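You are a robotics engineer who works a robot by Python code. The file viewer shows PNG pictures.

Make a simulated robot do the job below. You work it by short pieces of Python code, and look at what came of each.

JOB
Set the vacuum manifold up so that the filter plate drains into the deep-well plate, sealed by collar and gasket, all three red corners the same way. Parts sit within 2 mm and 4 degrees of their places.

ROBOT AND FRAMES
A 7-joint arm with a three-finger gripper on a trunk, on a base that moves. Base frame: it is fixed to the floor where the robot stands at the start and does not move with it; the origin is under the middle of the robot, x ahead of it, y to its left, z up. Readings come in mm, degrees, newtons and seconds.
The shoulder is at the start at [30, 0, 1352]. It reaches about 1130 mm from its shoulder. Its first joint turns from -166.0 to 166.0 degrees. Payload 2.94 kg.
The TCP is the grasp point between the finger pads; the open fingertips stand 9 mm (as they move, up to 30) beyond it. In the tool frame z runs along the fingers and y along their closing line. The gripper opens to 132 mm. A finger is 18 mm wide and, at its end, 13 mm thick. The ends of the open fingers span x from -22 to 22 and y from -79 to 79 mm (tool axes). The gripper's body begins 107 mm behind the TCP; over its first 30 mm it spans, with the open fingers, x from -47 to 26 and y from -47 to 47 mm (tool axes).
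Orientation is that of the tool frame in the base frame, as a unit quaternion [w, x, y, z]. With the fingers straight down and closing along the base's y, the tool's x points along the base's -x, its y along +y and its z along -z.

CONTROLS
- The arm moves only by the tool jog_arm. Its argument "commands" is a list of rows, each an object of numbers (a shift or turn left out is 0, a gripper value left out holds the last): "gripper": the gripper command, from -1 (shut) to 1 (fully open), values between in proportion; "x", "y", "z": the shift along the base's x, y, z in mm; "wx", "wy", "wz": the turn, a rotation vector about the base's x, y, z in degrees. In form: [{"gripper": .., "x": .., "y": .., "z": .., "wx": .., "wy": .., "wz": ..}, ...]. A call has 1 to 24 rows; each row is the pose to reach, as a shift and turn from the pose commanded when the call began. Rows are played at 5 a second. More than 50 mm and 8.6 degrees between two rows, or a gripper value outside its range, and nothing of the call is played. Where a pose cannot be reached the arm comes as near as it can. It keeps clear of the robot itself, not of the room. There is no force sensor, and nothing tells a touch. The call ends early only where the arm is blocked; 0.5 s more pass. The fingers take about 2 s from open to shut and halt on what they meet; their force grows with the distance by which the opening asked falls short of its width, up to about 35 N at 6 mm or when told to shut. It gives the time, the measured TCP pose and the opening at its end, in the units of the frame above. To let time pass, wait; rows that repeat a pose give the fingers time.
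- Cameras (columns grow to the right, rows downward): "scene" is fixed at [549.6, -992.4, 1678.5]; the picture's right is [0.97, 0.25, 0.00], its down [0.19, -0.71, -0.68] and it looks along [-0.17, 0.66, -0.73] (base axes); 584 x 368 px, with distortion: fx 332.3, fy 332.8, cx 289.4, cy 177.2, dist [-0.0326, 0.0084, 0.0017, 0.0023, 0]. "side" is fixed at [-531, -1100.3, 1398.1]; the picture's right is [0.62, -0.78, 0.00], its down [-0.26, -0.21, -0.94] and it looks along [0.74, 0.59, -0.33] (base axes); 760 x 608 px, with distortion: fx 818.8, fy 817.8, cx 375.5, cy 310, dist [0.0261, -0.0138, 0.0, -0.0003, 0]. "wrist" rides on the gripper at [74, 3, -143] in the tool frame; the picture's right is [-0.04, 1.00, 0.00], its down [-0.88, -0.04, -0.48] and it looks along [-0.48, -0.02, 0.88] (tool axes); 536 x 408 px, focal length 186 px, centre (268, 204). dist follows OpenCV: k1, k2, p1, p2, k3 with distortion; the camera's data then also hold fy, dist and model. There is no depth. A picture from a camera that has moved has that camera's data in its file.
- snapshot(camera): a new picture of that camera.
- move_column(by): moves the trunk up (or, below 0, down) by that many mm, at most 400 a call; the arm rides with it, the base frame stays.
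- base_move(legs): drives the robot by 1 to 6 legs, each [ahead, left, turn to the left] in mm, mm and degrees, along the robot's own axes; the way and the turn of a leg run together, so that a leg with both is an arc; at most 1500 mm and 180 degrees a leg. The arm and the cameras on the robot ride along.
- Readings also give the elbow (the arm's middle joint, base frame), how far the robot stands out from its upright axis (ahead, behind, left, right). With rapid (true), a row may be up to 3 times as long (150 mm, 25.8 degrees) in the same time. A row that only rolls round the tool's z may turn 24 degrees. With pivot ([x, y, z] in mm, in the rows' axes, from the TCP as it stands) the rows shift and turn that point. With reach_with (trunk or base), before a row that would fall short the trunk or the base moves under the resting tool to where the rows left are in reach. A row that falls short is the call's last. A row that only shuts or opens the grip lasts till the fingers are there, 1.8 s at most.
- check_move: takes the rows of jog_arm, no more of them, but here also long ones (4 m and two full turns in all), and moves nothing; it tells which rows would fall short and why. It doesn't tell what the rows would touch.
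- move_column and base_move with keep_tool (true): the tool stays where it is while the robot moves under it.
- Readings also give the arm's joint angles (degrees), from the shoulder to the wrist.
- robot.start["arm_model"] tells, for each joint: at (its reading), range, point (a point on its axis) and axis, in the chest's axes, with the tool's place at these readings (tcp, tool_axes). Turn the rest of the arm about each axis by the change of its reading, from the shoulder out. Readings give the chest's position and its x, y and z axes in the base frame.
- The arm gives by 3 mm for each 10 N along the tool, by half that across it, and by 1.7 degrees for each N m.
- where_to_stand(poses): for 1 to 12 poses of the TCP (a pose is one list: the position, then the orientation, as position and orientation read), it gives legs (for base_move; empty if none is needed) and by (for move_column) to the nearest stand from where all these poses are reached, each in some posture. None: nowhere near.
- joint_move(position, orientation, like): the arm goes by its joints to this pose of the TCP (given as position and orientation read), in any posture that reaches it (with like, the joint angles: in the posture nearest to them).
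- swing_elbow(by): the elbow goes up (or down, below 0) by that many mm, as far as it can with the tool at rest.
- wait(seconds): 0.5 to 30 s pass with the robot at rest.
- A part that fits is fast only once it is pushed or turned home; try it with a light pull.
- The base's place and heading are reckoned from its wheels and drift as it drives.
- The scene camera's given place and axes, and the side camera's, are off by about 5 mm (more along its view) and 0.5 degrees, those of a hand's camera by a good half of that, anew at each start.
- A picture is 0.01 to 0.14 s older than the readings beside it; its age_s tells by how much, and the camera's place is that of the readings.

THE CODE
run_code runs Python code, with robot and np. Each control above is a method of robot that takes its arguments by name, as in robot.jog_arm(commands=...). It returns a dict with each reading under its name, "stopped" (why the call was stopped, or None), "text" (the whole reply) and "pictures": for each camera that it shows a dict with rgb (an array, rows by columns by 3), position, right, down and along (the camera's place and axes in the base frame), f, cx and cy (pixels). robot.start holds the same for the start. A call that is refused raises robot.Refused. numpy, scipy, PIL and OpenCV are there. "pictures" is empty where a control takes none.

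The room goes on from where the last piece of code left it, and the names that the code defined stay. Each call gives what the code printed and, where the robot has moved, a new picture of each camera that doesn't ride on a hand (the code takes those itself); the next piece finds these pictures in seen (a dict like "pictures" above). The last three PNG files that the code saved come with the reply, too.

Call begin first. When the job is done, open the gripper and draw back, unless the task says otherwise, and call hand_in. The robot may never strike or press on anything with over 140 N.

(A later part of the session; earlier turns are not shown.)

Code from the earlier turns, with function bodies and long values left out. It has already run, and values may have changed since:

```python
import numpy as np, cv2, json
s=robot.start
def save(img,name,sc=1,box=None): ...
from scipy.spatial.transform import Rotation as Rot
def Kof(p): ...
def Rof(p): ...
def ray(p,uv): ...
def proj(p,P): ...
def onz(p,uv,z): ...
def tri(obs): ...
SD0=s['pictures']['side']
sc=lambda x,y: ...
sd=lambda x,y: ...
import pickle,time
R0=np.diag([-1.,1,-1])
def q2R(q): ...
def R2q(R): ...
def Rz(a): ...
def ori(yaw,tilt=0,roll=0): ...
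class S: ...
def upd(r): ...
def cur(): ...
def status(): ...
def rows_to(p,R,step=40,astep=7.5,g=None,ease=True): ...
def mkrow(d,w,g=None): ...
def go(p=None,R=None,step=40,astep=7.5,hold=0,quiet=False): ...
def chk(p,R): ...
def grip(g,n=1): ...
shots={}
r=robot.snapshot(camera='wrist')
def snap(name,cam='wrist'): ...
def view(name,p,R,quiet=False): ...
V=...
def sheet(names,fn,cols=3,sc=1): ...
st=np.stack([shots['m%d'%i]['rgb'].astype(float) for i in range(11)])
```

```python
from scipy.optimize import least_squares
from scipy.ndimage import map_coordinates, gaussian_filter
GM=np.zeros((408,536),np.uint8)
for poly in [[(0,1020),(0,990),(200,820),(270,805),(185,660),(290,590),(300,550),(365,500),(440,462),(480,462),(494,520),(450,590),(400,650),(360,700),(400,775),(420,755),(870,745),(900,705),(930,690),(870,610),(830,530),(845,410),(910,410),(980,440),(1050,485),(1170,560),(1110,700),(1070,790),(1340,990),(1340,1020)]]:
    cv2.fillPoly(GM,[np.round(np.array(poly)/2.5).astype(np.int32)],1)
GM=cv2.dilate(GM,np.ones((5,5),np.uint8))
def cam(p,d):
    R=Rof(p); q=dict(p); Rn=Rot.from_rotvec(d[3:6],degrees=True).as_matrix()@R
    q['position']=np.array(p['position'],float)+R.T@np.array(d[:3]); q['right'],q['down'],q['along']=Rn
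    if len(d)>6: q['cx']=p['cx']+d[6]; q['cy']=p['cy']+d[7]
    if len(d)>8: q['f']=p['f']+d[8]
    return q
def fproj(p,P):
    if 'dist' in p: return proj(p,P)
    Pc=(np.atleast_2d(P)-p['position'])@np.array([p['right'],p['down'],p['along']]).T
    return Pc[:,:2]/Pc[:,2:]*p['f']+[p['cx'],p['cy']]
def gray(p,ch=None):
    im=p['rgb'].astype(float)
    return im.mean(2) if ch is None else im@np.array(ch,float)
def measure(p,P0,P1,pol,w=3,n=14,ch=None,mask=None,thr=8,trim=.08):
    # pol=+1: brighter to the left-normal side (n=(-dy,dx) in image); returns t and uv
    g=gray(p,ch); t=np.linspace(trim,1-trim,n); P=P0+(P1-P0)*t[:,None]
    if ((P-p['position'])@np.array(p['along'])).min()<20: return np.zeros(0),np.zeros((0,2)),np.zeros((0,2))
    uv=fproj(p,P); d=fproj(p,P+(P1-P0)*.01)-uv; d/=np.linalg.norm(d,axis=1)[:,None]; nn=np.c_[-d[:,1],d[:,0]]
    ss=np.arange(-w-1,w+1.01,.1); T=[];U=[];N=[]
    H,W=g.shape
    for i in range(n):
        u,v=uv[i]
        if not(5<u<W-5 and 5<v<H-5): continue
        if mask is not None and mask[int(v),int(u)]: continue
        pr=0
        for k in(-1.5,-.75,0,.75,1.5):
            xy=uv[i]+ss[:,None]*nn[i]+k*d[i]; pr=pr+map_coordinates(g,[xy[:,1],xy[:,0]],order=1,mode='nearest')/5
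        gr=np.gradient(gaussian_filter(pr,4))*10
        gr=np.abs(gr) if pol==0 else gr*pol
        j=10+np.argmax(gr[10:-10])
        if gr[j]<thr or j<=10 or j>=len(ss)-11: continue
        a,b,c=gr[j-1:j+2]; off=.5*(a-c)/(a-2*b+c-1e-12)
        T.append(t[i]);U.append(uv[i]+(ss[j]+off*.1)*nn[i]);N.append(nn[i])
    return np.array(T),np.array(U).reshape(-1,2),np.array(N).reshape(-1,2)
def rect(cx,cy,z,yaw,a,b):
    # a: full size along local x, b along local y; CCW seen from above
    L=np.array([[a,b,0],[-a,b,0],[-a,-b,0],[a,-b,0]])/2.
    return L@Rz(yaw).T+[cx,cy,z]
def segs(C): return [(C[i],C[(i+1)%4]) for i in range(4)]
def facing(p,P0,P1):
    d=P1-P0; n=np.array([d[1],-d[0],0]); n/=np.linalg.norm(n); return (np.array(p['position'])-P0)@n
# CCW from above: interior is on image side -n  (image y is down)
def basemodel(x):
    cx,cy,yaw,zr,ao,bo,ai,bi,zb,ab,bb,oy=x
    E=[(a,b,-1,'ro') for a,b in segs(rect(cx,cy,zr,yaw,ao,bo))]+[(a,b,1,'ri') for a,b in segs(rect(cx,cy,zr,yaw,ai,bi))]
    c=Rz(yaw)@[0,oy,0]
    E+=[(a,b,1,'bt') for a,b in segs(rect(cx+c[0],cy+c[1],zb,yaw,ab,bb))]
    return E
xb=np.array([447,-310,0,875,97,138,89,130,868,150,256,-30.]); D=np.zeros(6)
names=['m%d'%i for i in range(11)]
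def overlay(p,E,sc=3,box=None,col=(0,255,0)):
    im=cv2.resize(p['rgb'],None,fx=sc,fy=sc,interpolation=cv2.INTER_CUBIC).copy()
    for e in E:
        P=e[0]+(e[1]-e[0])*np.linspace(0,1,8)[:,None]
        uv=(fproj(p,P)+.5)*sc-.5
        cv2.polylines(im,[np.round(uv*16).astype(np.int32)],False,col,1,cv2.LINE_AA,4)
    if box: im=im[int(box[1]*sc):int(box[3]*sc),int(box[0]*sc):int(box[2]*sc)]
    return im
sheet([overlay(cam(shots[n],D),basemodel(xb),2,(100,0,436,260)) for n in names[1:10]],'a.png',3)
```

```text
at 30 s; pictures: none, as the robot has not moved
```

View /workdir/runs/start0/a.png

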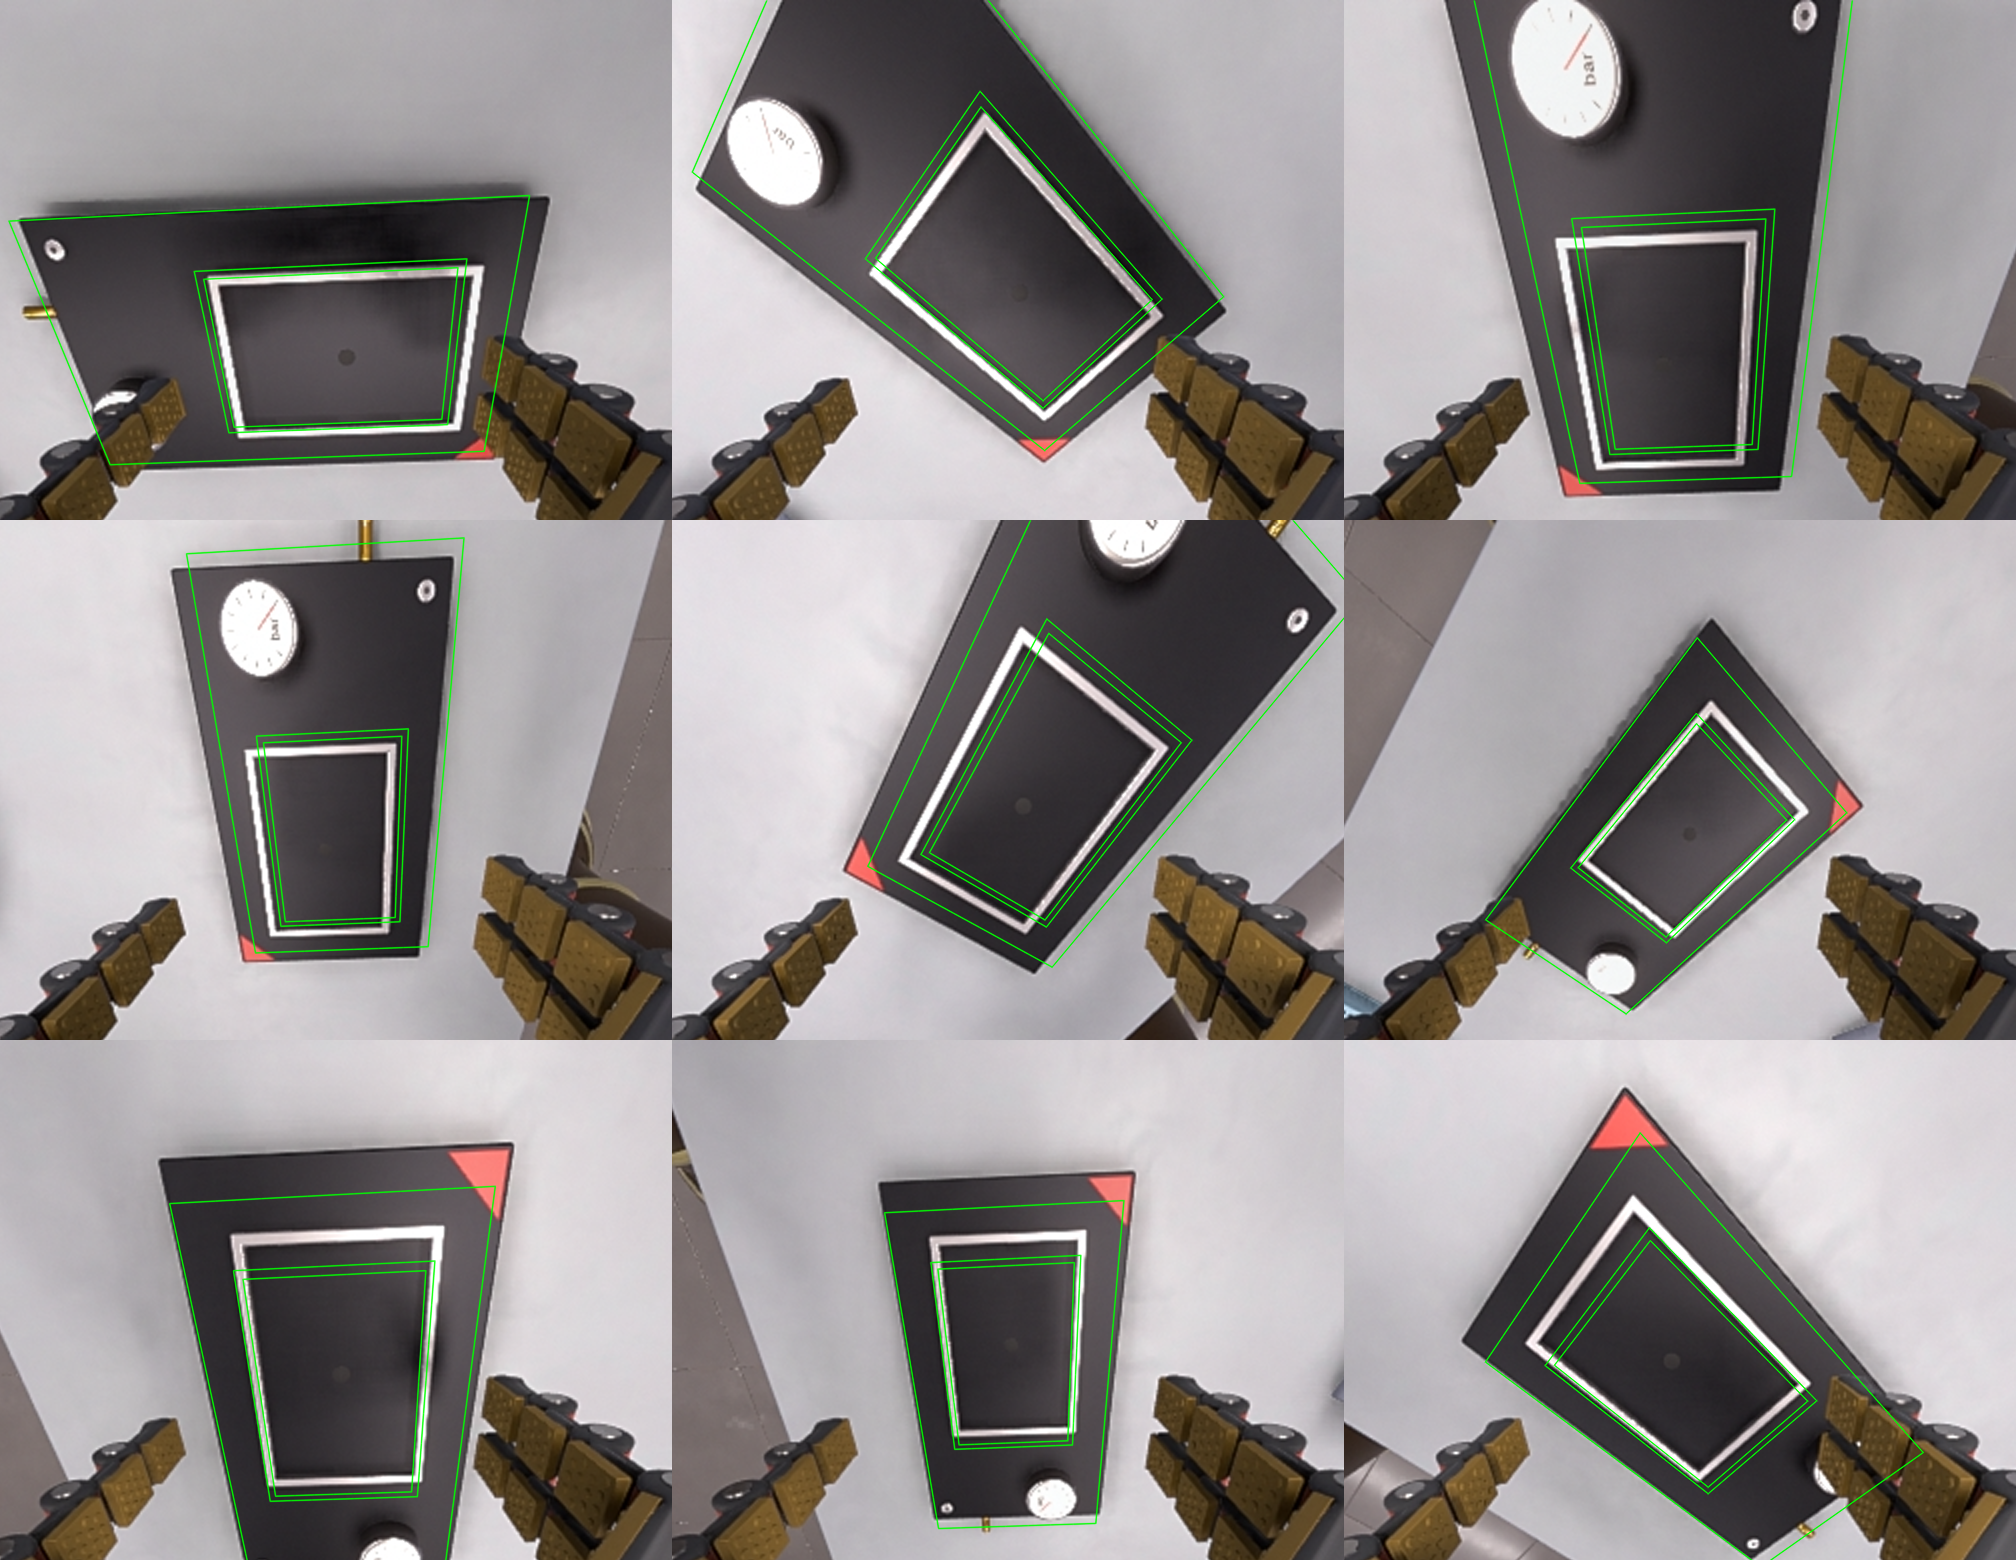

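```python
def resid_line(p,P0,P1,T,U,N):
    P=P0+(P1-P0)*T[:,None]; a=fproj(p,P); b=fproj(p,P+(P1-P0)*.01); d=b-a; d/=np.linalg.norm(d,axis=1)[:,None]
    return (U-a)[:,0]*(-d[:,1])+(U-a)[:,1]*d[:,0]
def collect(model,x,cams,w,use=None,**kw):
    E=model(x); obs=[]
    for vi,p in enumerate(cams):
        for ei,e in enumerate(E):
            if use and not use(p,e): continue
            k=dict(kw); k.setdefault('mask',None if 'dist' in p else p.get('mask',GM))
            if len(e)>4: k.update(e[4])
            T,U,N=measure(p,e[0],e[1],e[2],w,**k)
            if len(T)>=3: obs.append((vi,ei,T,U,N))
    return obs
def useb(p,e): return e[3]!='bt' or facing(p,e[0],e[1])<-3
xb[0]+=5; xb[1]+=12
for w in (7,4,2,2):
    cams=[cam(shots[n],D) for n in names]
    obs=collect(basemodel,xb,cams,w,useb,thr=15)
    def f(z):
        E=basemodel(z[:12]); cs=[cam(shots[n],z[12:]) for n in names]
        return np.concatenate([resid_line(cs[vi],E[ei][0],E[ei][1],T,U,N) for vi,ei,T,U,N in obs]+[z[12:15]/3*3,z[15:18]/.3*3])
    o=least_squares(f,np.r_[xb,D],loss='soft_l1',f_scale=.3); xb=o.x[:12]; D=o.x[12:]
    print(w,len(o.fun),np.median(abs(o.fun)),xb,D)
E=basemodel(xb)
for vi,n in enumerate(names):
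    print(n,[ (E[ei][3],round(float(np.median(resid_line(cam(shots[n],D),E[ei][0],E[ei][1],T,U,N))),2)) for v,ei,T,U,N in obs if v==vi])
```

```text
7 1670 0.32266815499527696 [ 452.03 -299.36   -0.39  881.78   96.35  137.53   86.38  127.88  873.46  153.38  256.49  -29.69] [ 2.8   3.39  0.27  0.02 -0.15 -0.  ]
4 1700 0.313642545159185 [ 452.04 -299.36   -0.34  881.54   96.44  137.6    86.47  127.99  873.21  153.61  256.54  -29.64] [ 2.85  3.23  0.27  0.04 -0.15  0.01]
2 1699 0.31221230029345143 [ 452.04 -299.36   -0.34  881.55   96.44  137.59   86.47  127.99  873.21  153.61  256.53  -29.63] [ 2.84  3.23  0.27  0.05 -0.15  0.01]
2 1699 0.31159914495286 [ 452.04 -299.36   -0.34  881.55   96.44  137.59   86.47  127.99  873.21  153.61  256.53  -29.63] [ 2.84  3.23  0.27  0.05 -0.15  0.01]
m0 [('ro', -0.31), ('ro', 0.9), ('ro', 0.72), ('ro', -0.61), ('ri', -0.44), ('ri', 1.08), ('ri', 0.58), ('ri', -0.75), ('bt', -0.49), ('bt', 0.73), ('bt', -0.56)]
m1 [('ro', -0.29), ('ro', -0.26), ('ro', -0.01), ('ro', -0.16), ('ri', -0.09), ('ri', 0.21), ('ri', 0.12), ('ri', -0.22), ('bt', -0.16), ('bt', 0.15), ('bt', -0.09)]
m2 [('ro', 0.03), ('ro', 0.27), ('ro', -0.71), ('ro', -0.46), ('ri', -0.13), ('ri', 0.01), ('ri', -0.55), ('ri', -0.47), ('bt', -0.22), ('bt', 0.03), ('bt', -1.07), ('bt', -0.46)]
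m3 [('ro', 0.59), ('ro', -0.54), ('ro', -0.91), ('ro', 0.53), ('ri', 0.45), ('ri', -0.67), ('ri', -0.5), ('ri', 0.82), ('bt', 0.6), ('bt', -0.42), ('bt', 0.94)]
m4 [('ro', -0.07), ('ro', 0.01), ('ro', 0.05), ('ro', 0.09), ('ri', -0.35), ('ri', -0.26), ('ri', 0.27), ('ri', 0.16), ('bt', -0.21), ('bt', -0.05), ('bt', -0.08), ('bt', 0.08)]
m5 [('ro', 0.1), ('ro', -0.21), ('ro', -0.15), ('ro', 0.09), ('ri', -0.08), ('ri', -0.43), ('ri', 0.05), ('ri', 0.21), ('bt', -0.13), ('bt', -0.38), ('bt', -0.28), ('bt', 0.2)]
m6 [('ro', 0.15), ('ro', -0.4), ('ro', 0.23), ('ro', 0.37), ('ri', 0.09), ('ri', -0.52), ('ri', -0.1), ('ri', 0.32), ('bt', 0.05), ('bt', -0.36), ('bt', 0.06), ('bt', 0.18)]
m7 [('ro', 1.21), ('ro', 0.17), ('ro', -0.65), ('ro', -0.25), ('ri', 1.53), ('ri', 0.1), ('ri', -0.79), ('ri', 0.19), ('bt', 1.29), ('bt', 0.1), ('bt', -0.43), ('bt', 0.0)]
m8 [('ro', 0.16), ('ro', 0.24), ('ro', 0.28), ('ro', 0.1), ('ri', 0.33), ('ri', -0.04), ('ri', 0.09), ('ri', 0.12), ('bt', 0.21), ('bt', 0.27), ('bt', 0.29), ('bt', 0.24)]
m9 [('ro', -0.48), ('ro', 0.22), ('ro', 0.78), ('ro', 0.12), ('ri', -0.47), ('ri', 0.06), ('ri', 0.62), ('ri', 0.11), ('bt', -0.59), ('bt', 0.12), ('bt', 0.44), ('bt', 0.29)]
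m10 [('ro', -0.38), ('ro', 0.43), ('ro', 0.64), ('ro', -0.81), ('ri', -0.4), ('ri', 0.44), ('ri', 0.77), ('ri', -0.6), ('bt', -0.41), ('bt', 0.47), ('bt', 0.75), ('bt', -0.8)]
at 30 s; pictures: none, as the robot has not moved
```

```python
go([452,-300,980],ori(-90))
V=[('m11',[452,-330,940],ori(-90,28)),('m12',[452,-300,950],ori(-90,-25)),('m13',[452,-300,960],ori(-90,0,25)),('m14',[452,-300,960],ori(-90,0,-25)),
('m15',[452,-300,970],ori(0,0,25)),('m16',[452,-300,970],ori(0,0,-25)),('m17',[480,-300,940],ori(0,-25))]
for n,p,R in V: view(n,p,R)
a=snap('t1');b=snap('t2');print(a['position'],b['position'],shots['m17']['position'])
for i in range(3): print(upd(robot.wait(seconds=.5))['position'],snap('t1')['position'])
sheet(['m%d'%i for i in range(11,18)],'a.png',3,.8)
```

```text
t 32.7 p [ 451.2 -298.   983.6] ypr [-90.16   0.08  -0.24] w 132.1 j [35.5, 26.3, 37.6, 94.1, -0.1, 22.0, 54.6] chest [5.9, -3.3, 1356.2] stop None
t 34.9 p [ 450.7 -328.4  942.7] ypr [-89.98  27.92   0.09] w 132.1 j [47.3, 44.6, 31.8, 75.9, 24.1, 51.2, 23.5] chest [5.6, -4.3, 1357.3] stop None
t 37.8 p [ 452.  -299.1  952.6] ypr [-90.18 -25.15  -0.29] w 132.1 j [23.7, 10.3, 72.3, 75.9, -65.9, 25.4, 128.1] chest [5.9, -2.6, 1357.5] stop None
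t 40.0 p [ 450.9 -298.6  964.2] ypr [-90.25  -0.03  24.91] w 132.1 j [44.1, 17.2, 54.9, 95.0, -71.4, -17.8, 119.5] chest [3.8, -1.8, 1357.6] stop None
t 42.4 p [ 451.2 -298.4  962.6] ypr [-90.16   0.01   9.24] w 132.1 j [38.4, 48.8, -1.8, 122.5, -117.6, -6.4, 169.8] chest [5.4, -3.3, 1357.5] stop None
t 47.1 p [ 451.3 -299.4  971.6] ypr [-0.34  0.33 59.33] w 132.1 j [51.7, 73.3, -2.8, 81.5, -147.3, -82.1, 107.3] chest [5.9, -5.1, 1356.9] stop None
t 49.5 p [ 450.8 -298.7  971.5] ypr [-0.22  0.13  9.29] w 132.1 j [39.2, 47.5, 3.5, 110.3, -162.8, -25.4, 124.9] chest [5.8, -1.9, 1357.7] stop None
t 51.6 p [ 478.  -297.2  942.4] ypr [ -0.18 -25.11  34.5 ] w 132.1 j [51.8, 57.9, 8.0, 97.7, -124.1, -49.1, 70.5] chest [5.9, -4.4, 1357.8] stop None
[ 363.7 -375.3 1018.7] [ 363.7 -375.3 1018.7] [ 363.7 -375.3 1018.7]
[478.0, -297.2, 942.4] [ 363.8 -375.3 1018.7]
[478.0, -297.2, 942.4] [ 363.8 -375.2 1018.7]
[478.0, -297.2, 942.4] [ 363.8 -375.2 1018.7]
at 53 s; pictures: scene, side, a.png
```

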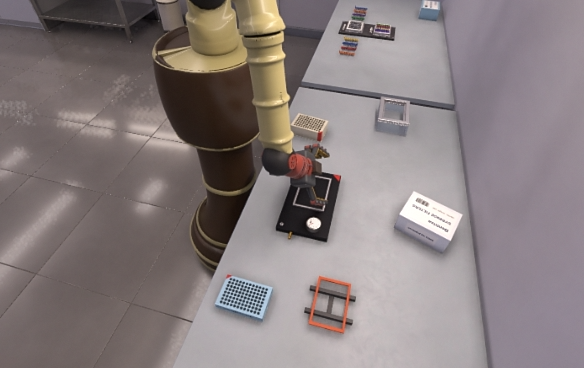

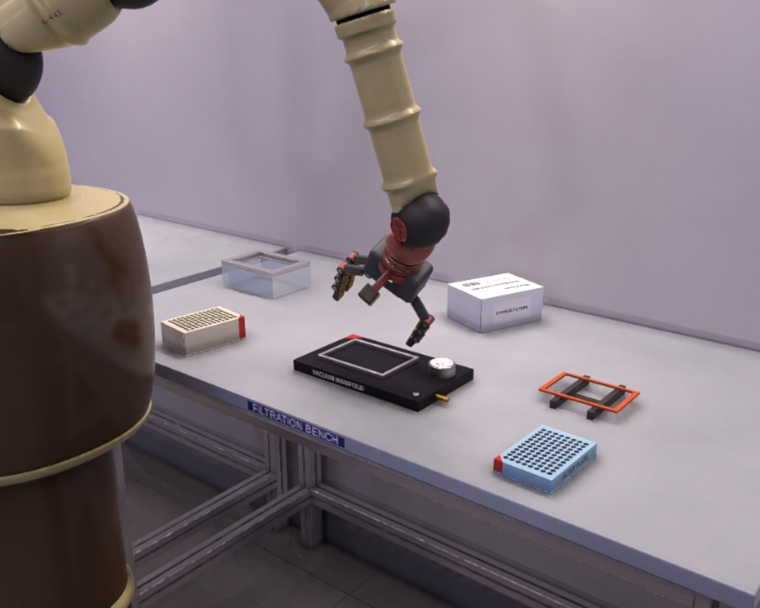

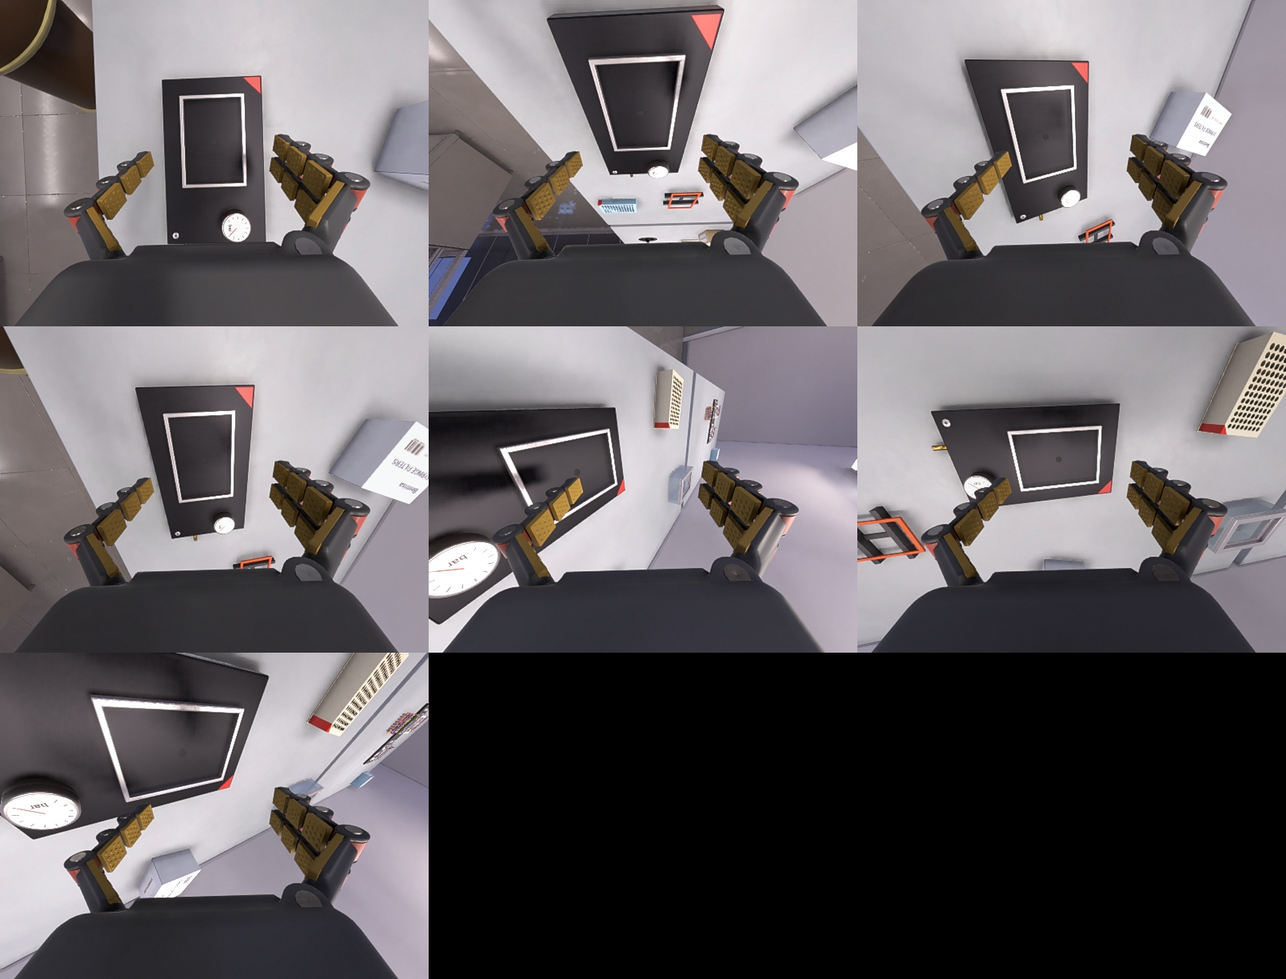

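```python
def sync(): S.cp,S.cR=cur()
def go(p=None,R=None,step=40,astep=7.5,hold=0,quiet=False,tol=7,check=True):
    p=S.cp.copy() if p is None else np.array(p,float); R=S.cR.copy() if R is None else R
    dp,rv,n=rows_to(p,R,step,astep)
    if check:
        k=min(n,24)
        t=robot.check_move(commands=[mkrow(dp*(j+1)/k,rv*(j+1)/k) for j in range(k)])['text']
        if 'every row is in reach' not in t: print(t); raise RuntimeError('reach')
    i=0
    while i<n:
        m=min(24-hold,n-i)
        rows=[mkrow(dp*(k+1)/n,rv*(k+1)/n) for k in range(m)]
        rows+= [rows[-1]]*hold
        r=upd(robot.jog_arm(commands=rows))
        S.cp=S.cp+dp*m/n; S.cR=Rot.from_rotvec(rv*m/n,degrees=True).as_matrix()@S.cR
        i+=m
        a,b=cur(); e=np.linalg.norm(a-S.cp); ea=np.degrees(Rot.from_matrix(b@S.cR.T).magnitude())
        if r['stopped'] or e>tol or ea>2 or 'short' in r['text']:
            print('PROBLEM',e,ea,r['text']); sync(); raise RuntimeError('stopped')
    if not quiet: status()
    return r
sync()
go(S.cp+[0,0,160])
r=upd(robot.joint_move(position=[452,-300,1120],orientation=R2q(ori(0)),like=[36,15,30,100,0,35,-36])); print(r['text'])
S.cp=np.array([452,-300,1120.]);S.cR=ori(0)
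a=snap('sd1','side')['rgb'].astype(float); b=SD0['rgb'].astype(float)
save(np.vstack([a[320:420,280:490],b[320:420,280:490],np.clip(128+3*(a-b),0,255)[320:420,280:490]]),'a.png',4)
```

```text
t 54.6 p [ 478.7 -297.9 1101.9] ypr [ -0.23 -25.07  34.25] w 132.1 j [51.9, 41.5, 4.5, 106.1, -131.2, -56.1, 82.0] chest [5.0, -3.0, 1358.1] stop None
clock: 58.7
position: [452.1, -299.0, 1119.7]
orientation: [-0.001, 0.001, 1.0, 0.001]
grip_width: 132.1
joint angles: [35.5, 23.0, 10.3, 112.2, 0.1, 34.4, -35.5]
elbow: [227.9, -142.5, 1708.9]
trunk travel left (down, up): [-422.0, 118.0]
robot x, y, heading: [2.1, 1.4, 0.0]
stands out: [519.0, 270.0, 270.0, 388.0]
chest position: [4.6, -2.2, 1337.4]
chest axes: [[1.0, 0.0, -0.0038], [0.0, 1.0, 0.0014], [0.0038, -0.0014, 1.0]]
at 59 s; pictures: scene, side, a.png
```

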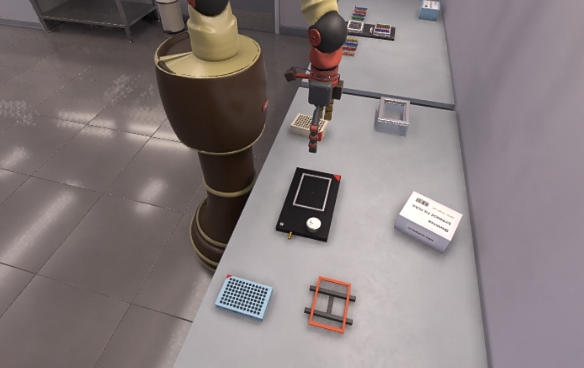

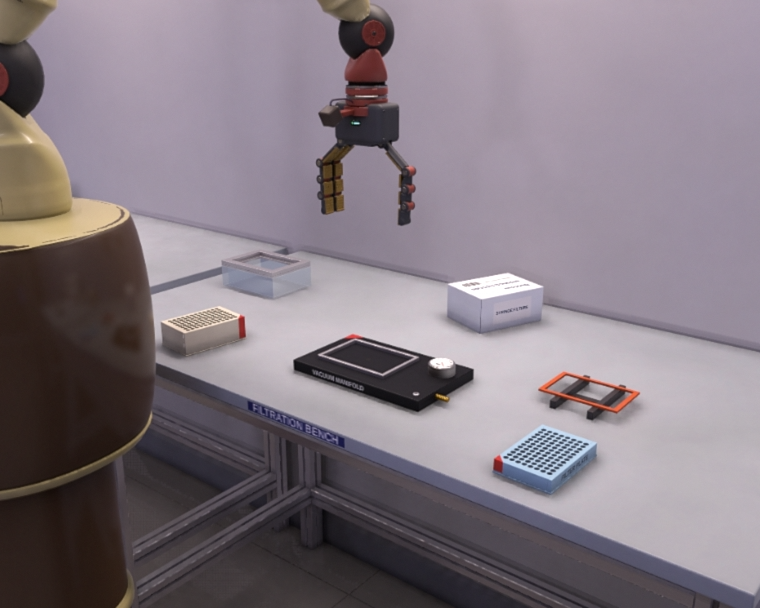

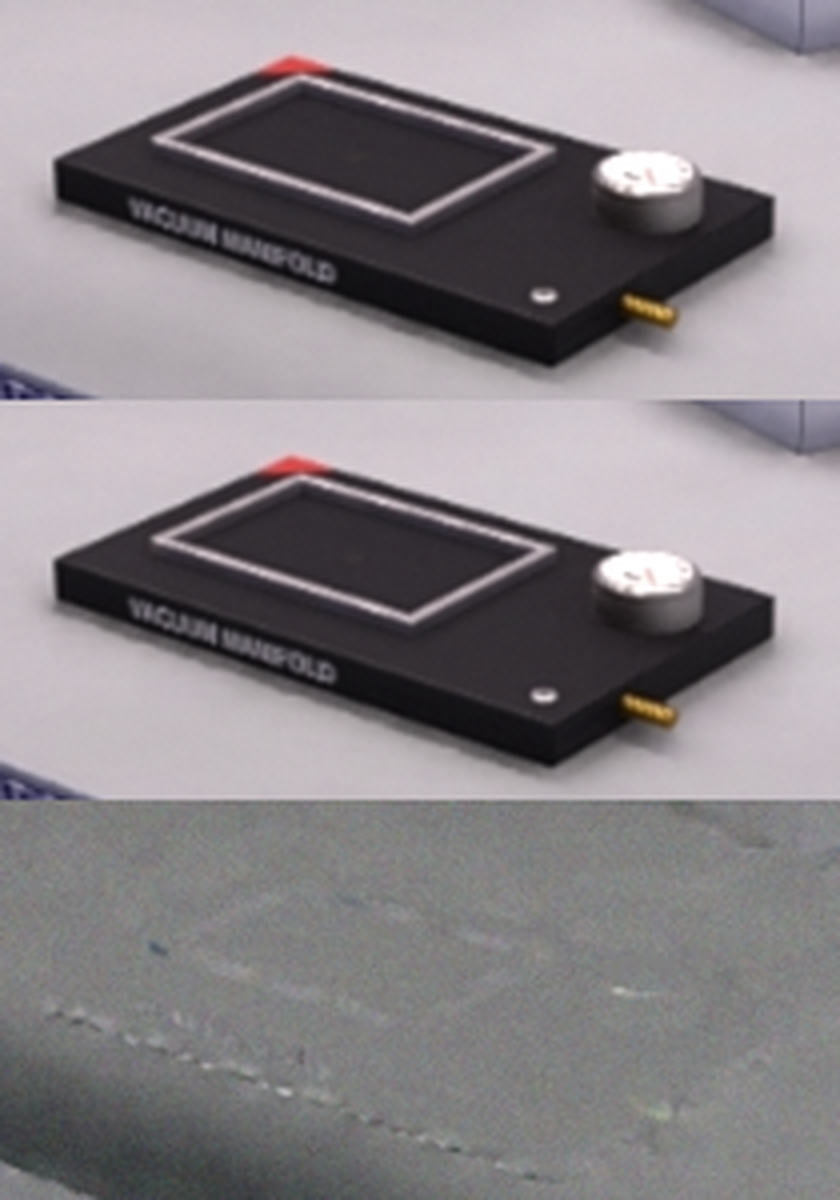

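```python
names=['m%d'%i for i in range(18)]
from scipy.sparse import lil_matrix
def ba(model,x,names,D,ws=(4,2,2),use=None,freeD=False,fix=(),nu=None,sp=.55,sa=.12,spx=.5,prior=None,verbose=True,**kw):
    x=np.array(x,float); D=np.array(D,float); nv=len(names); nu=np.zeros((nv,6)) if nu is None else nu
    fi=[i for i in range(len(x)) if i not in fix]; nf=len(fi); nd=len(D) if freeD else 0
    def mk(n,D,v):
        p=shots[n]
        if 'dist' in p: return cam(p,FD[p['camname']])
        return cam(cam(p,D),v)
    for w in ws:
        cams=[mk(n,D,nu[i]) for i,n in enumerate(names)]
        obs=collect(model,x,cams,w,use,**kw)
        def un(z):
            xx=x.copy(); xx[fi]=z[:nf]; return xx,(z[nf:nf+nd] if freeD else D),z[nf+nd:].reshape(nv,6)
        def f(z):
            xx,DD,vv=un(z); E=model(xx); cs=[mk(n,DD,vv[i]) for i,n in enumerate(names)]
            r=np.concatenate([resid_line(cs[vi],E[ei][0],E[ei][1],T,U,N) for vi,ei,T,U,N in obs])/spx
            r=np.sign(r)*np.sqrt(2*np.log1p((r/.7)**2)/2)*.7
            out=[r,(vv/np.r_[[sp]*3,[sa]*3]).ravel()]
            if freeD: out.append(DD/np.r_[[3]*3,[.3]*3,[.5]*2,.3][:nd])
            if prior: out.append(np.array([(xx[i]-m)/sg for i,(m,sg) in prior.items()]))
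            return np.concatenate(out)
        o=least_squares(f,np.r_[x[fi],D[:nd],nu.ravel()],max_nfev=25); x,D,nu=un(o.x)
    E=model(x); cams=[mk(n,D,nu[i]) for i,n in enumerate(names)]
    res=[resid_line(cams[vi],E[ei][0],E[ei][1],T,U,N) for vi,ei,T,U,N in obs]
    sd_=np.sqrt(np.abs(np.diag(np.linalg.pinv(o.jac.T@o.jac))))
    if verbose: print('n',sum(map(len,res)),'med',np.median(abs(np.concatenate(res))).round(3),'\nx',x,'\nsd',sd_[:nf+nd],'\nD',D)
    S.ba=dict(obs=obs,res=res,cams=cams,E=E,names=names)
    return x,D,nu
t0=time.time()
xb,D,nu=ba(basemodel,xb,names,np.r_[D[:6],0,0,0],ws=(3,2),use=useb,freeD=True,thr=15)
print(nu,time.time()-t0)
```

```text
n 2735 med 0.118 
x [ 452.21 -299.2    -0.35  875.48   97.87  139.85   87.86  130.25  867.59  155.77  260.04  -30.04] 
sd [0.18 0.18 0.14 0.69 0.52 0.74 0.47 0.69 0.73 0.82 1.36 0.16 0.34 0.34 0.89 0.07 0.09 0.12 0.19 0.24 0.25] 
D [ 2.21  0.22  2.04  0.14 -0.19 -0.02 -0.38 -0.41  0.  ]
[[ 0.33  0.52  0.17  0.11 -0.07 -0.01]
 [ 0.13  0.05  0.04 -0.01 -0.01 -0.03]
 [-0.42  0.52 -0.63  0.08  0.03  0.04]
 [ 0.41 -0.62  0.32 -0.08 -0.07 -0.01]
 [-0.03  0.18 -0.67  0.01 -0.01  0.05]
 [-0.15  0.37 -0.26  0.05 -0.   -0.03]
 [-0.2  -0.16 -0.45 -0.02  0.02  0.03]
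 [ 0.22  0.44  0.73  0.05 -0.01 -0.03]
 [ 0.05 -0.15  0.37 -0.02  0.02 -0.  ]
 [-0.23 -0.54  0.41 -0.05  0.06 -0.01]
 [-0.37 -0.44 -0.09 -0.09  0.07  0.01]
 [-0.04 -0.77  0.07 -0.13  0.02 -0.02]
 [-0.32  0.13  0.45  0.06  0.08  0.01]
 [-0.39  0.26  0.59  0.05  0.04  0.02]
 [ 0.47  0.6  -0.46  0.1  -0.08 -0.01]
 [-0.28  0.13  0.17  0.02  0.04  0.02]
 [ 0.44  0.08  0.15  0.02 -0.1  -0.02]
 [ 0.44 -0.59 -0.85 -0.13 -0.06 -0.01]] 57.236469984054565
at 59 s; pictures: none, as the robot has not moved
```

```python
go([680,170,1100],ori(0))
V=[('c0',[680,170,1000],ori(0)),('c1',[680,170,950],ori(0)),('c2',[680,170,950],ori(-90)),('c3',[680,100,960],ori(-90)),('c4',[680,170,950],ori(90)),('c5',[620,170,960],ori(30))]
for n,p,R in V: view(n,p,R)
save(shots['c1']['rgb'],'a.png',4,(120,50,420,280))
save(shots['c2']['rgb'],'b.png',4,(120,20,420,280))
sheet(['c%d'%i for i in range(6)],'c.png',3,.9)
```

```text
t 62.7 p [ 679.4  169.9 1100.1] ypr [-0.11  0.11 -0.  ] w 132.1 j [-14.6, 39.9, 7.7, 86.1, 0.1, 46.0, 14.6] chest [7.3, 2.7, 1336.0] stop None
t 64.7 p [ 680.7  170.3 1000. ] ypr [-0.11  0.11 -0.  ] w 132.1 j [-14.5, 47.1, 11.3, 83.3, 0.1, 38.1, 14.6] chest [7.6, 2.8, 1336.0] stop None
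t 66.2 p [680.1 170.6 950.7] ypr [-0.11  0.11 -0.  ] w 132.1 j [-14.5, 51.3, 12.7, 80.9, 0.1, 34.8, 14.5] chest [8.8, 2.6, 1336.3] stop None
t 69.5 p [680.5 170.2 950.1] ypr [-89.76  -0.4   -0.24] w 132.1 j [-14.7, 51.5, 14.1, 79.7, -0.3, 34.6, 104.7] chest [7.4, 3.8, 1343.6] stop None
t 71.2 p [680.2  99.9 959.1] ypr [-89.76  -0.4   -0.24] w 132.1 j [-8.8, 48.8, 15.2, 82.3, -0.3, 33.5, 98.8] chest [7.9, 2.1, 1344.8] stop None
t 77.4 p [680.5 170.2 950.5] ypr [89.76  0.32  0.16] w 132.1 j [-14.7, 50.3, 16.8, 77.8, -0.4, 35.0, -74.8] chest [8.0, 3.6, 1344.1] stop None
t 79.9 p [621.  171.  959.9] ypr [29.91  0.17 -0.19] w 132.1 j [-16.1, 42.5, 21.2, 87.0, -0.3, 29.3, -13.5] chest [8.0, 3.2, 1344.7] stop None
at 80 s; pictures: scene, side, a.png, b.png, c.png
```

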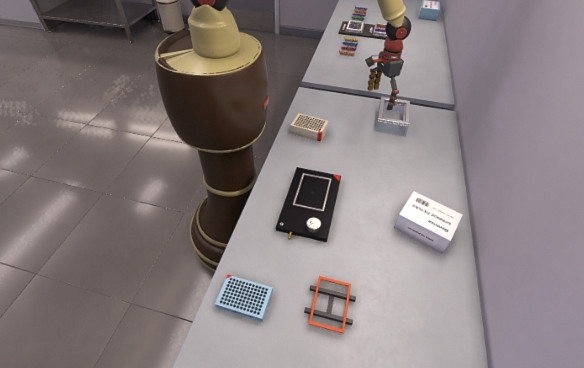

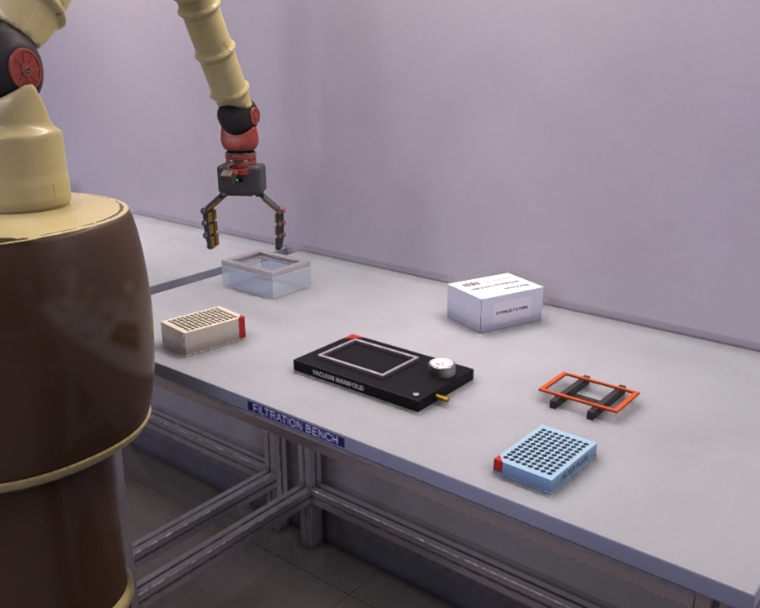

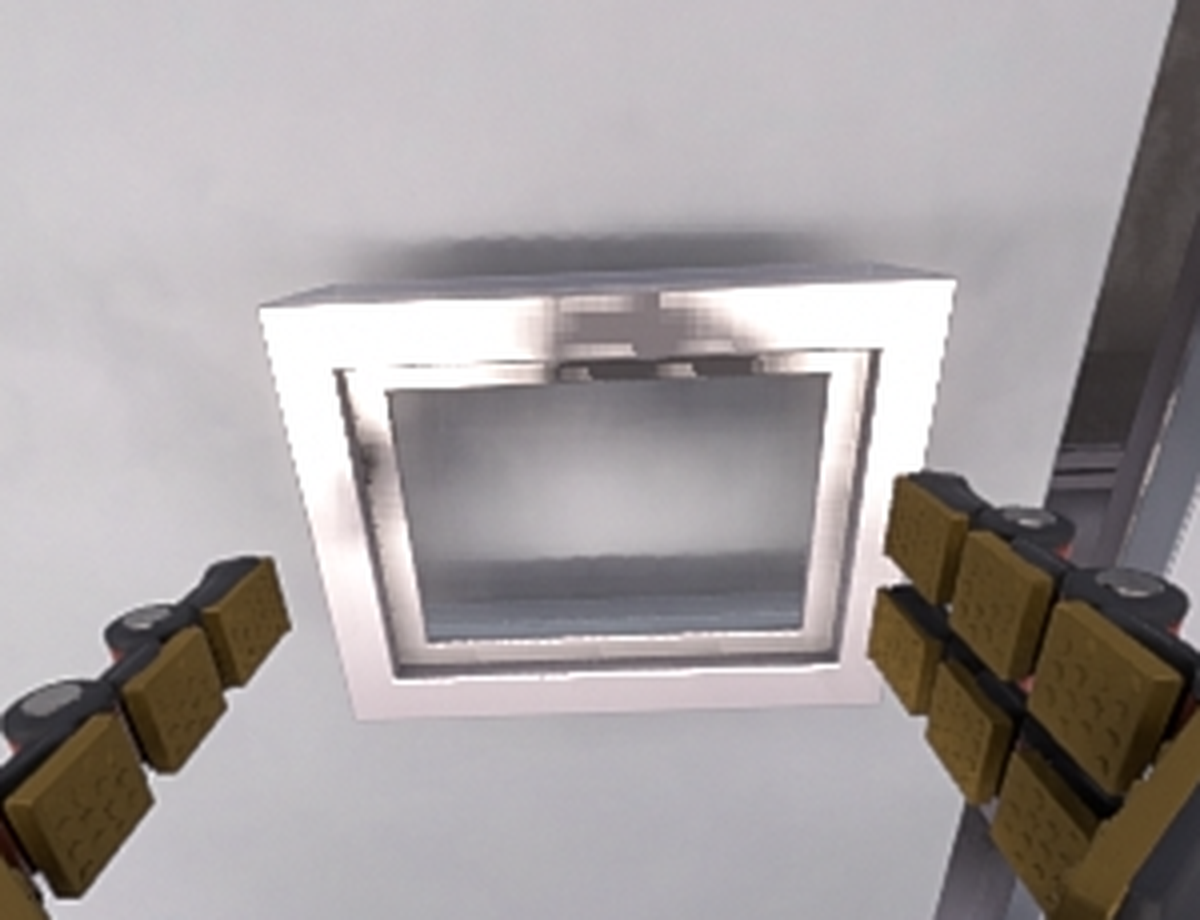

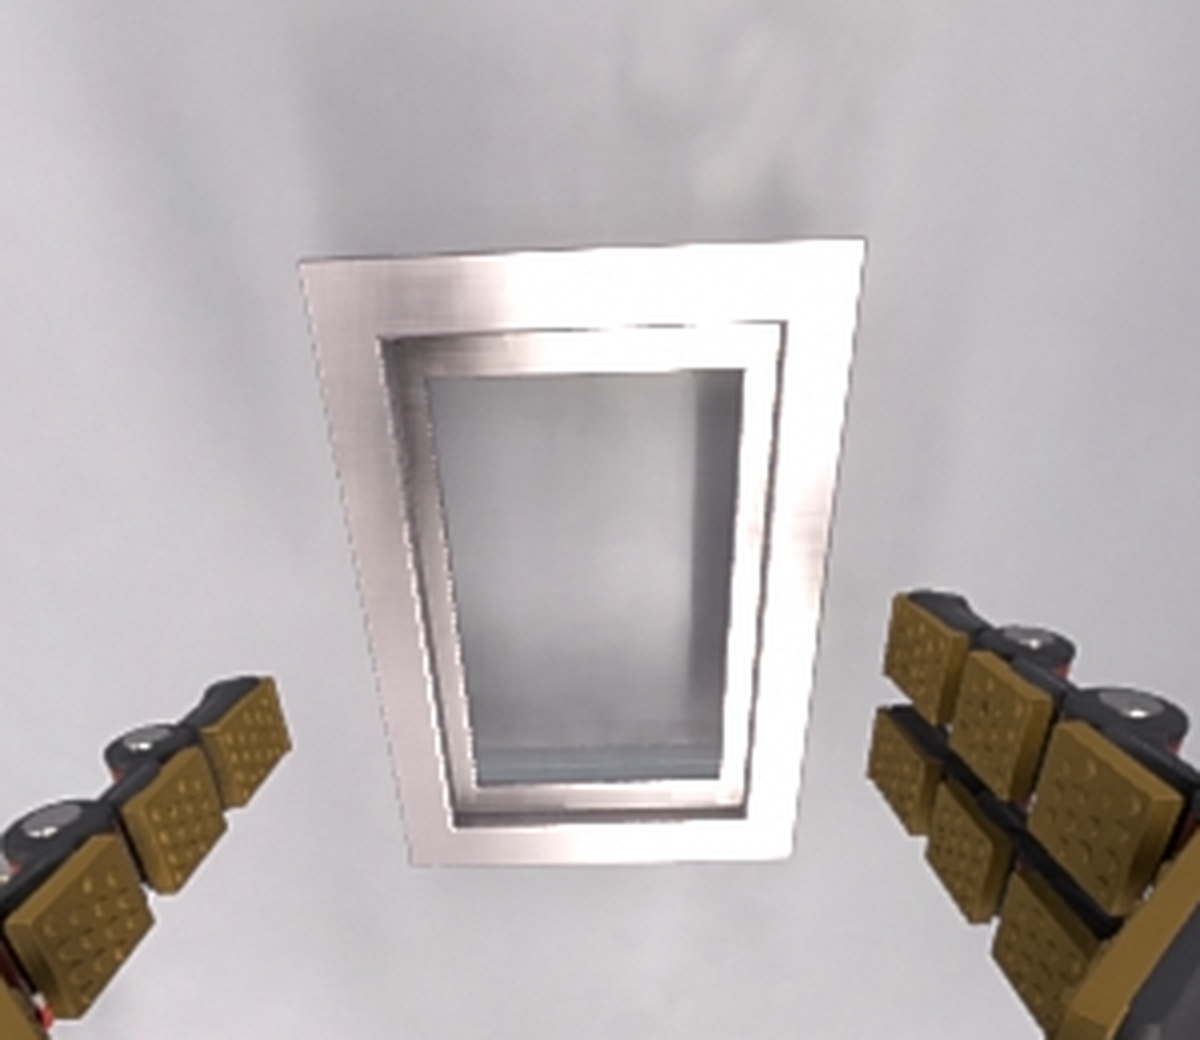

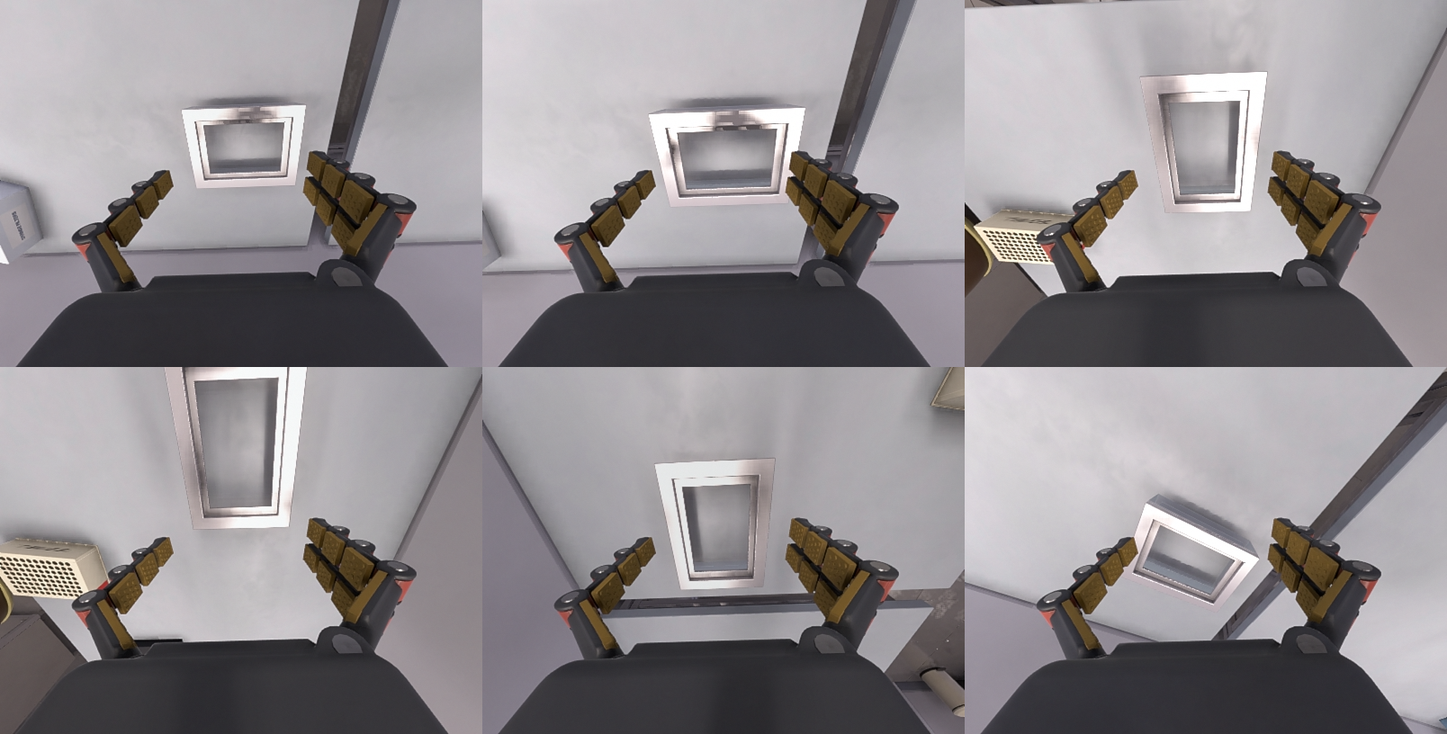

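```python
def cp(box,k): return lambda x,y:(box[0]+(x+.5)/k-.5,box[1]+(y+.5)/k-.5)
A=cp((120,50),4);B=cp((120,20),4)
c1=cam(shots['c1'],D);c2=cam(shots['c2'],D)
for nm,a,b in [('outer',[(261,307),(955,279),(879,702),(357,720)],[(411,865),(301,262),(866,239),(791,857)]),
 ('rec',[(335,368),(882,349),(838,664),(393,680)],[(452,828),(378,338),(787,321),(746,818)]),
 ('open',[(387,391),(830,373),(802,628),(426,640)],[(477,785),(427,378),(745,369),(720,780)])]:
    P=np.array([tri([(c1,A(*i)),(c2,B(*j))])[0] for i,j in zip(a,b)]); print(nm,P.round(1).tolist(),P.mean(0),np.linalg.norm(P-np.roll(P,1,0),axis=1))
go([520,60,1000],ori(0))
for yaw in(-10,): chk([372,21,960],ori(yaw)); chk([372,21,880],ori(yaw))
view('d0',[430,21,980],ori(-10))
save(shots['d0']['rgb'],'a.png',2.5)
```

```text
outer [[623.5, 96.9, 903.1], [625.3, 258.9, 903.8], [744.2, 258.1, 903.6], [743.3, 96.1, 903.5]] [684.08 177.51 903.52] [119.76 162.07 118.89 162.07]
rec [[638.3, 111.2, 903.3], [639.7, 244.0, 905.2], [728.9, 243.6, 904.7], [728.9, 110.2, 902.7]] [683.94 177.25 903.98] [ 90.67 132.79  89.26 133.48]
open [[645.9, 120.6, 894.2], [646.9, 235.3, 894.2], [721.9, 234.4, 895.1], [721.6, 119.0, 893.1]] [684.06 177.32 894.15] [ 75.68 114.73  74.98 115.49]
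t 81.8 p [ 519.    58.2 1001.7] ypr [-0.11 -0.11  0.11] w 132.1 j [-6.8, 27.3, 27.5, 105.6, 0.1, 19.2, 6.8] chest [6.6, 2.3, 1353.8] stop None
every row is in reach
every row is in reach
t 83.9 p [431.2  20.3 980.6] ypr [-9.76  0.11 -0.01] w 132.1 j [-2.8, 22.1, 33.6, 115.6, -0.1, 8.5, 12.7] chest [5.0, 1.2, 1353.4] stop None
at 84 s; pictures: scene, side, a.png
```

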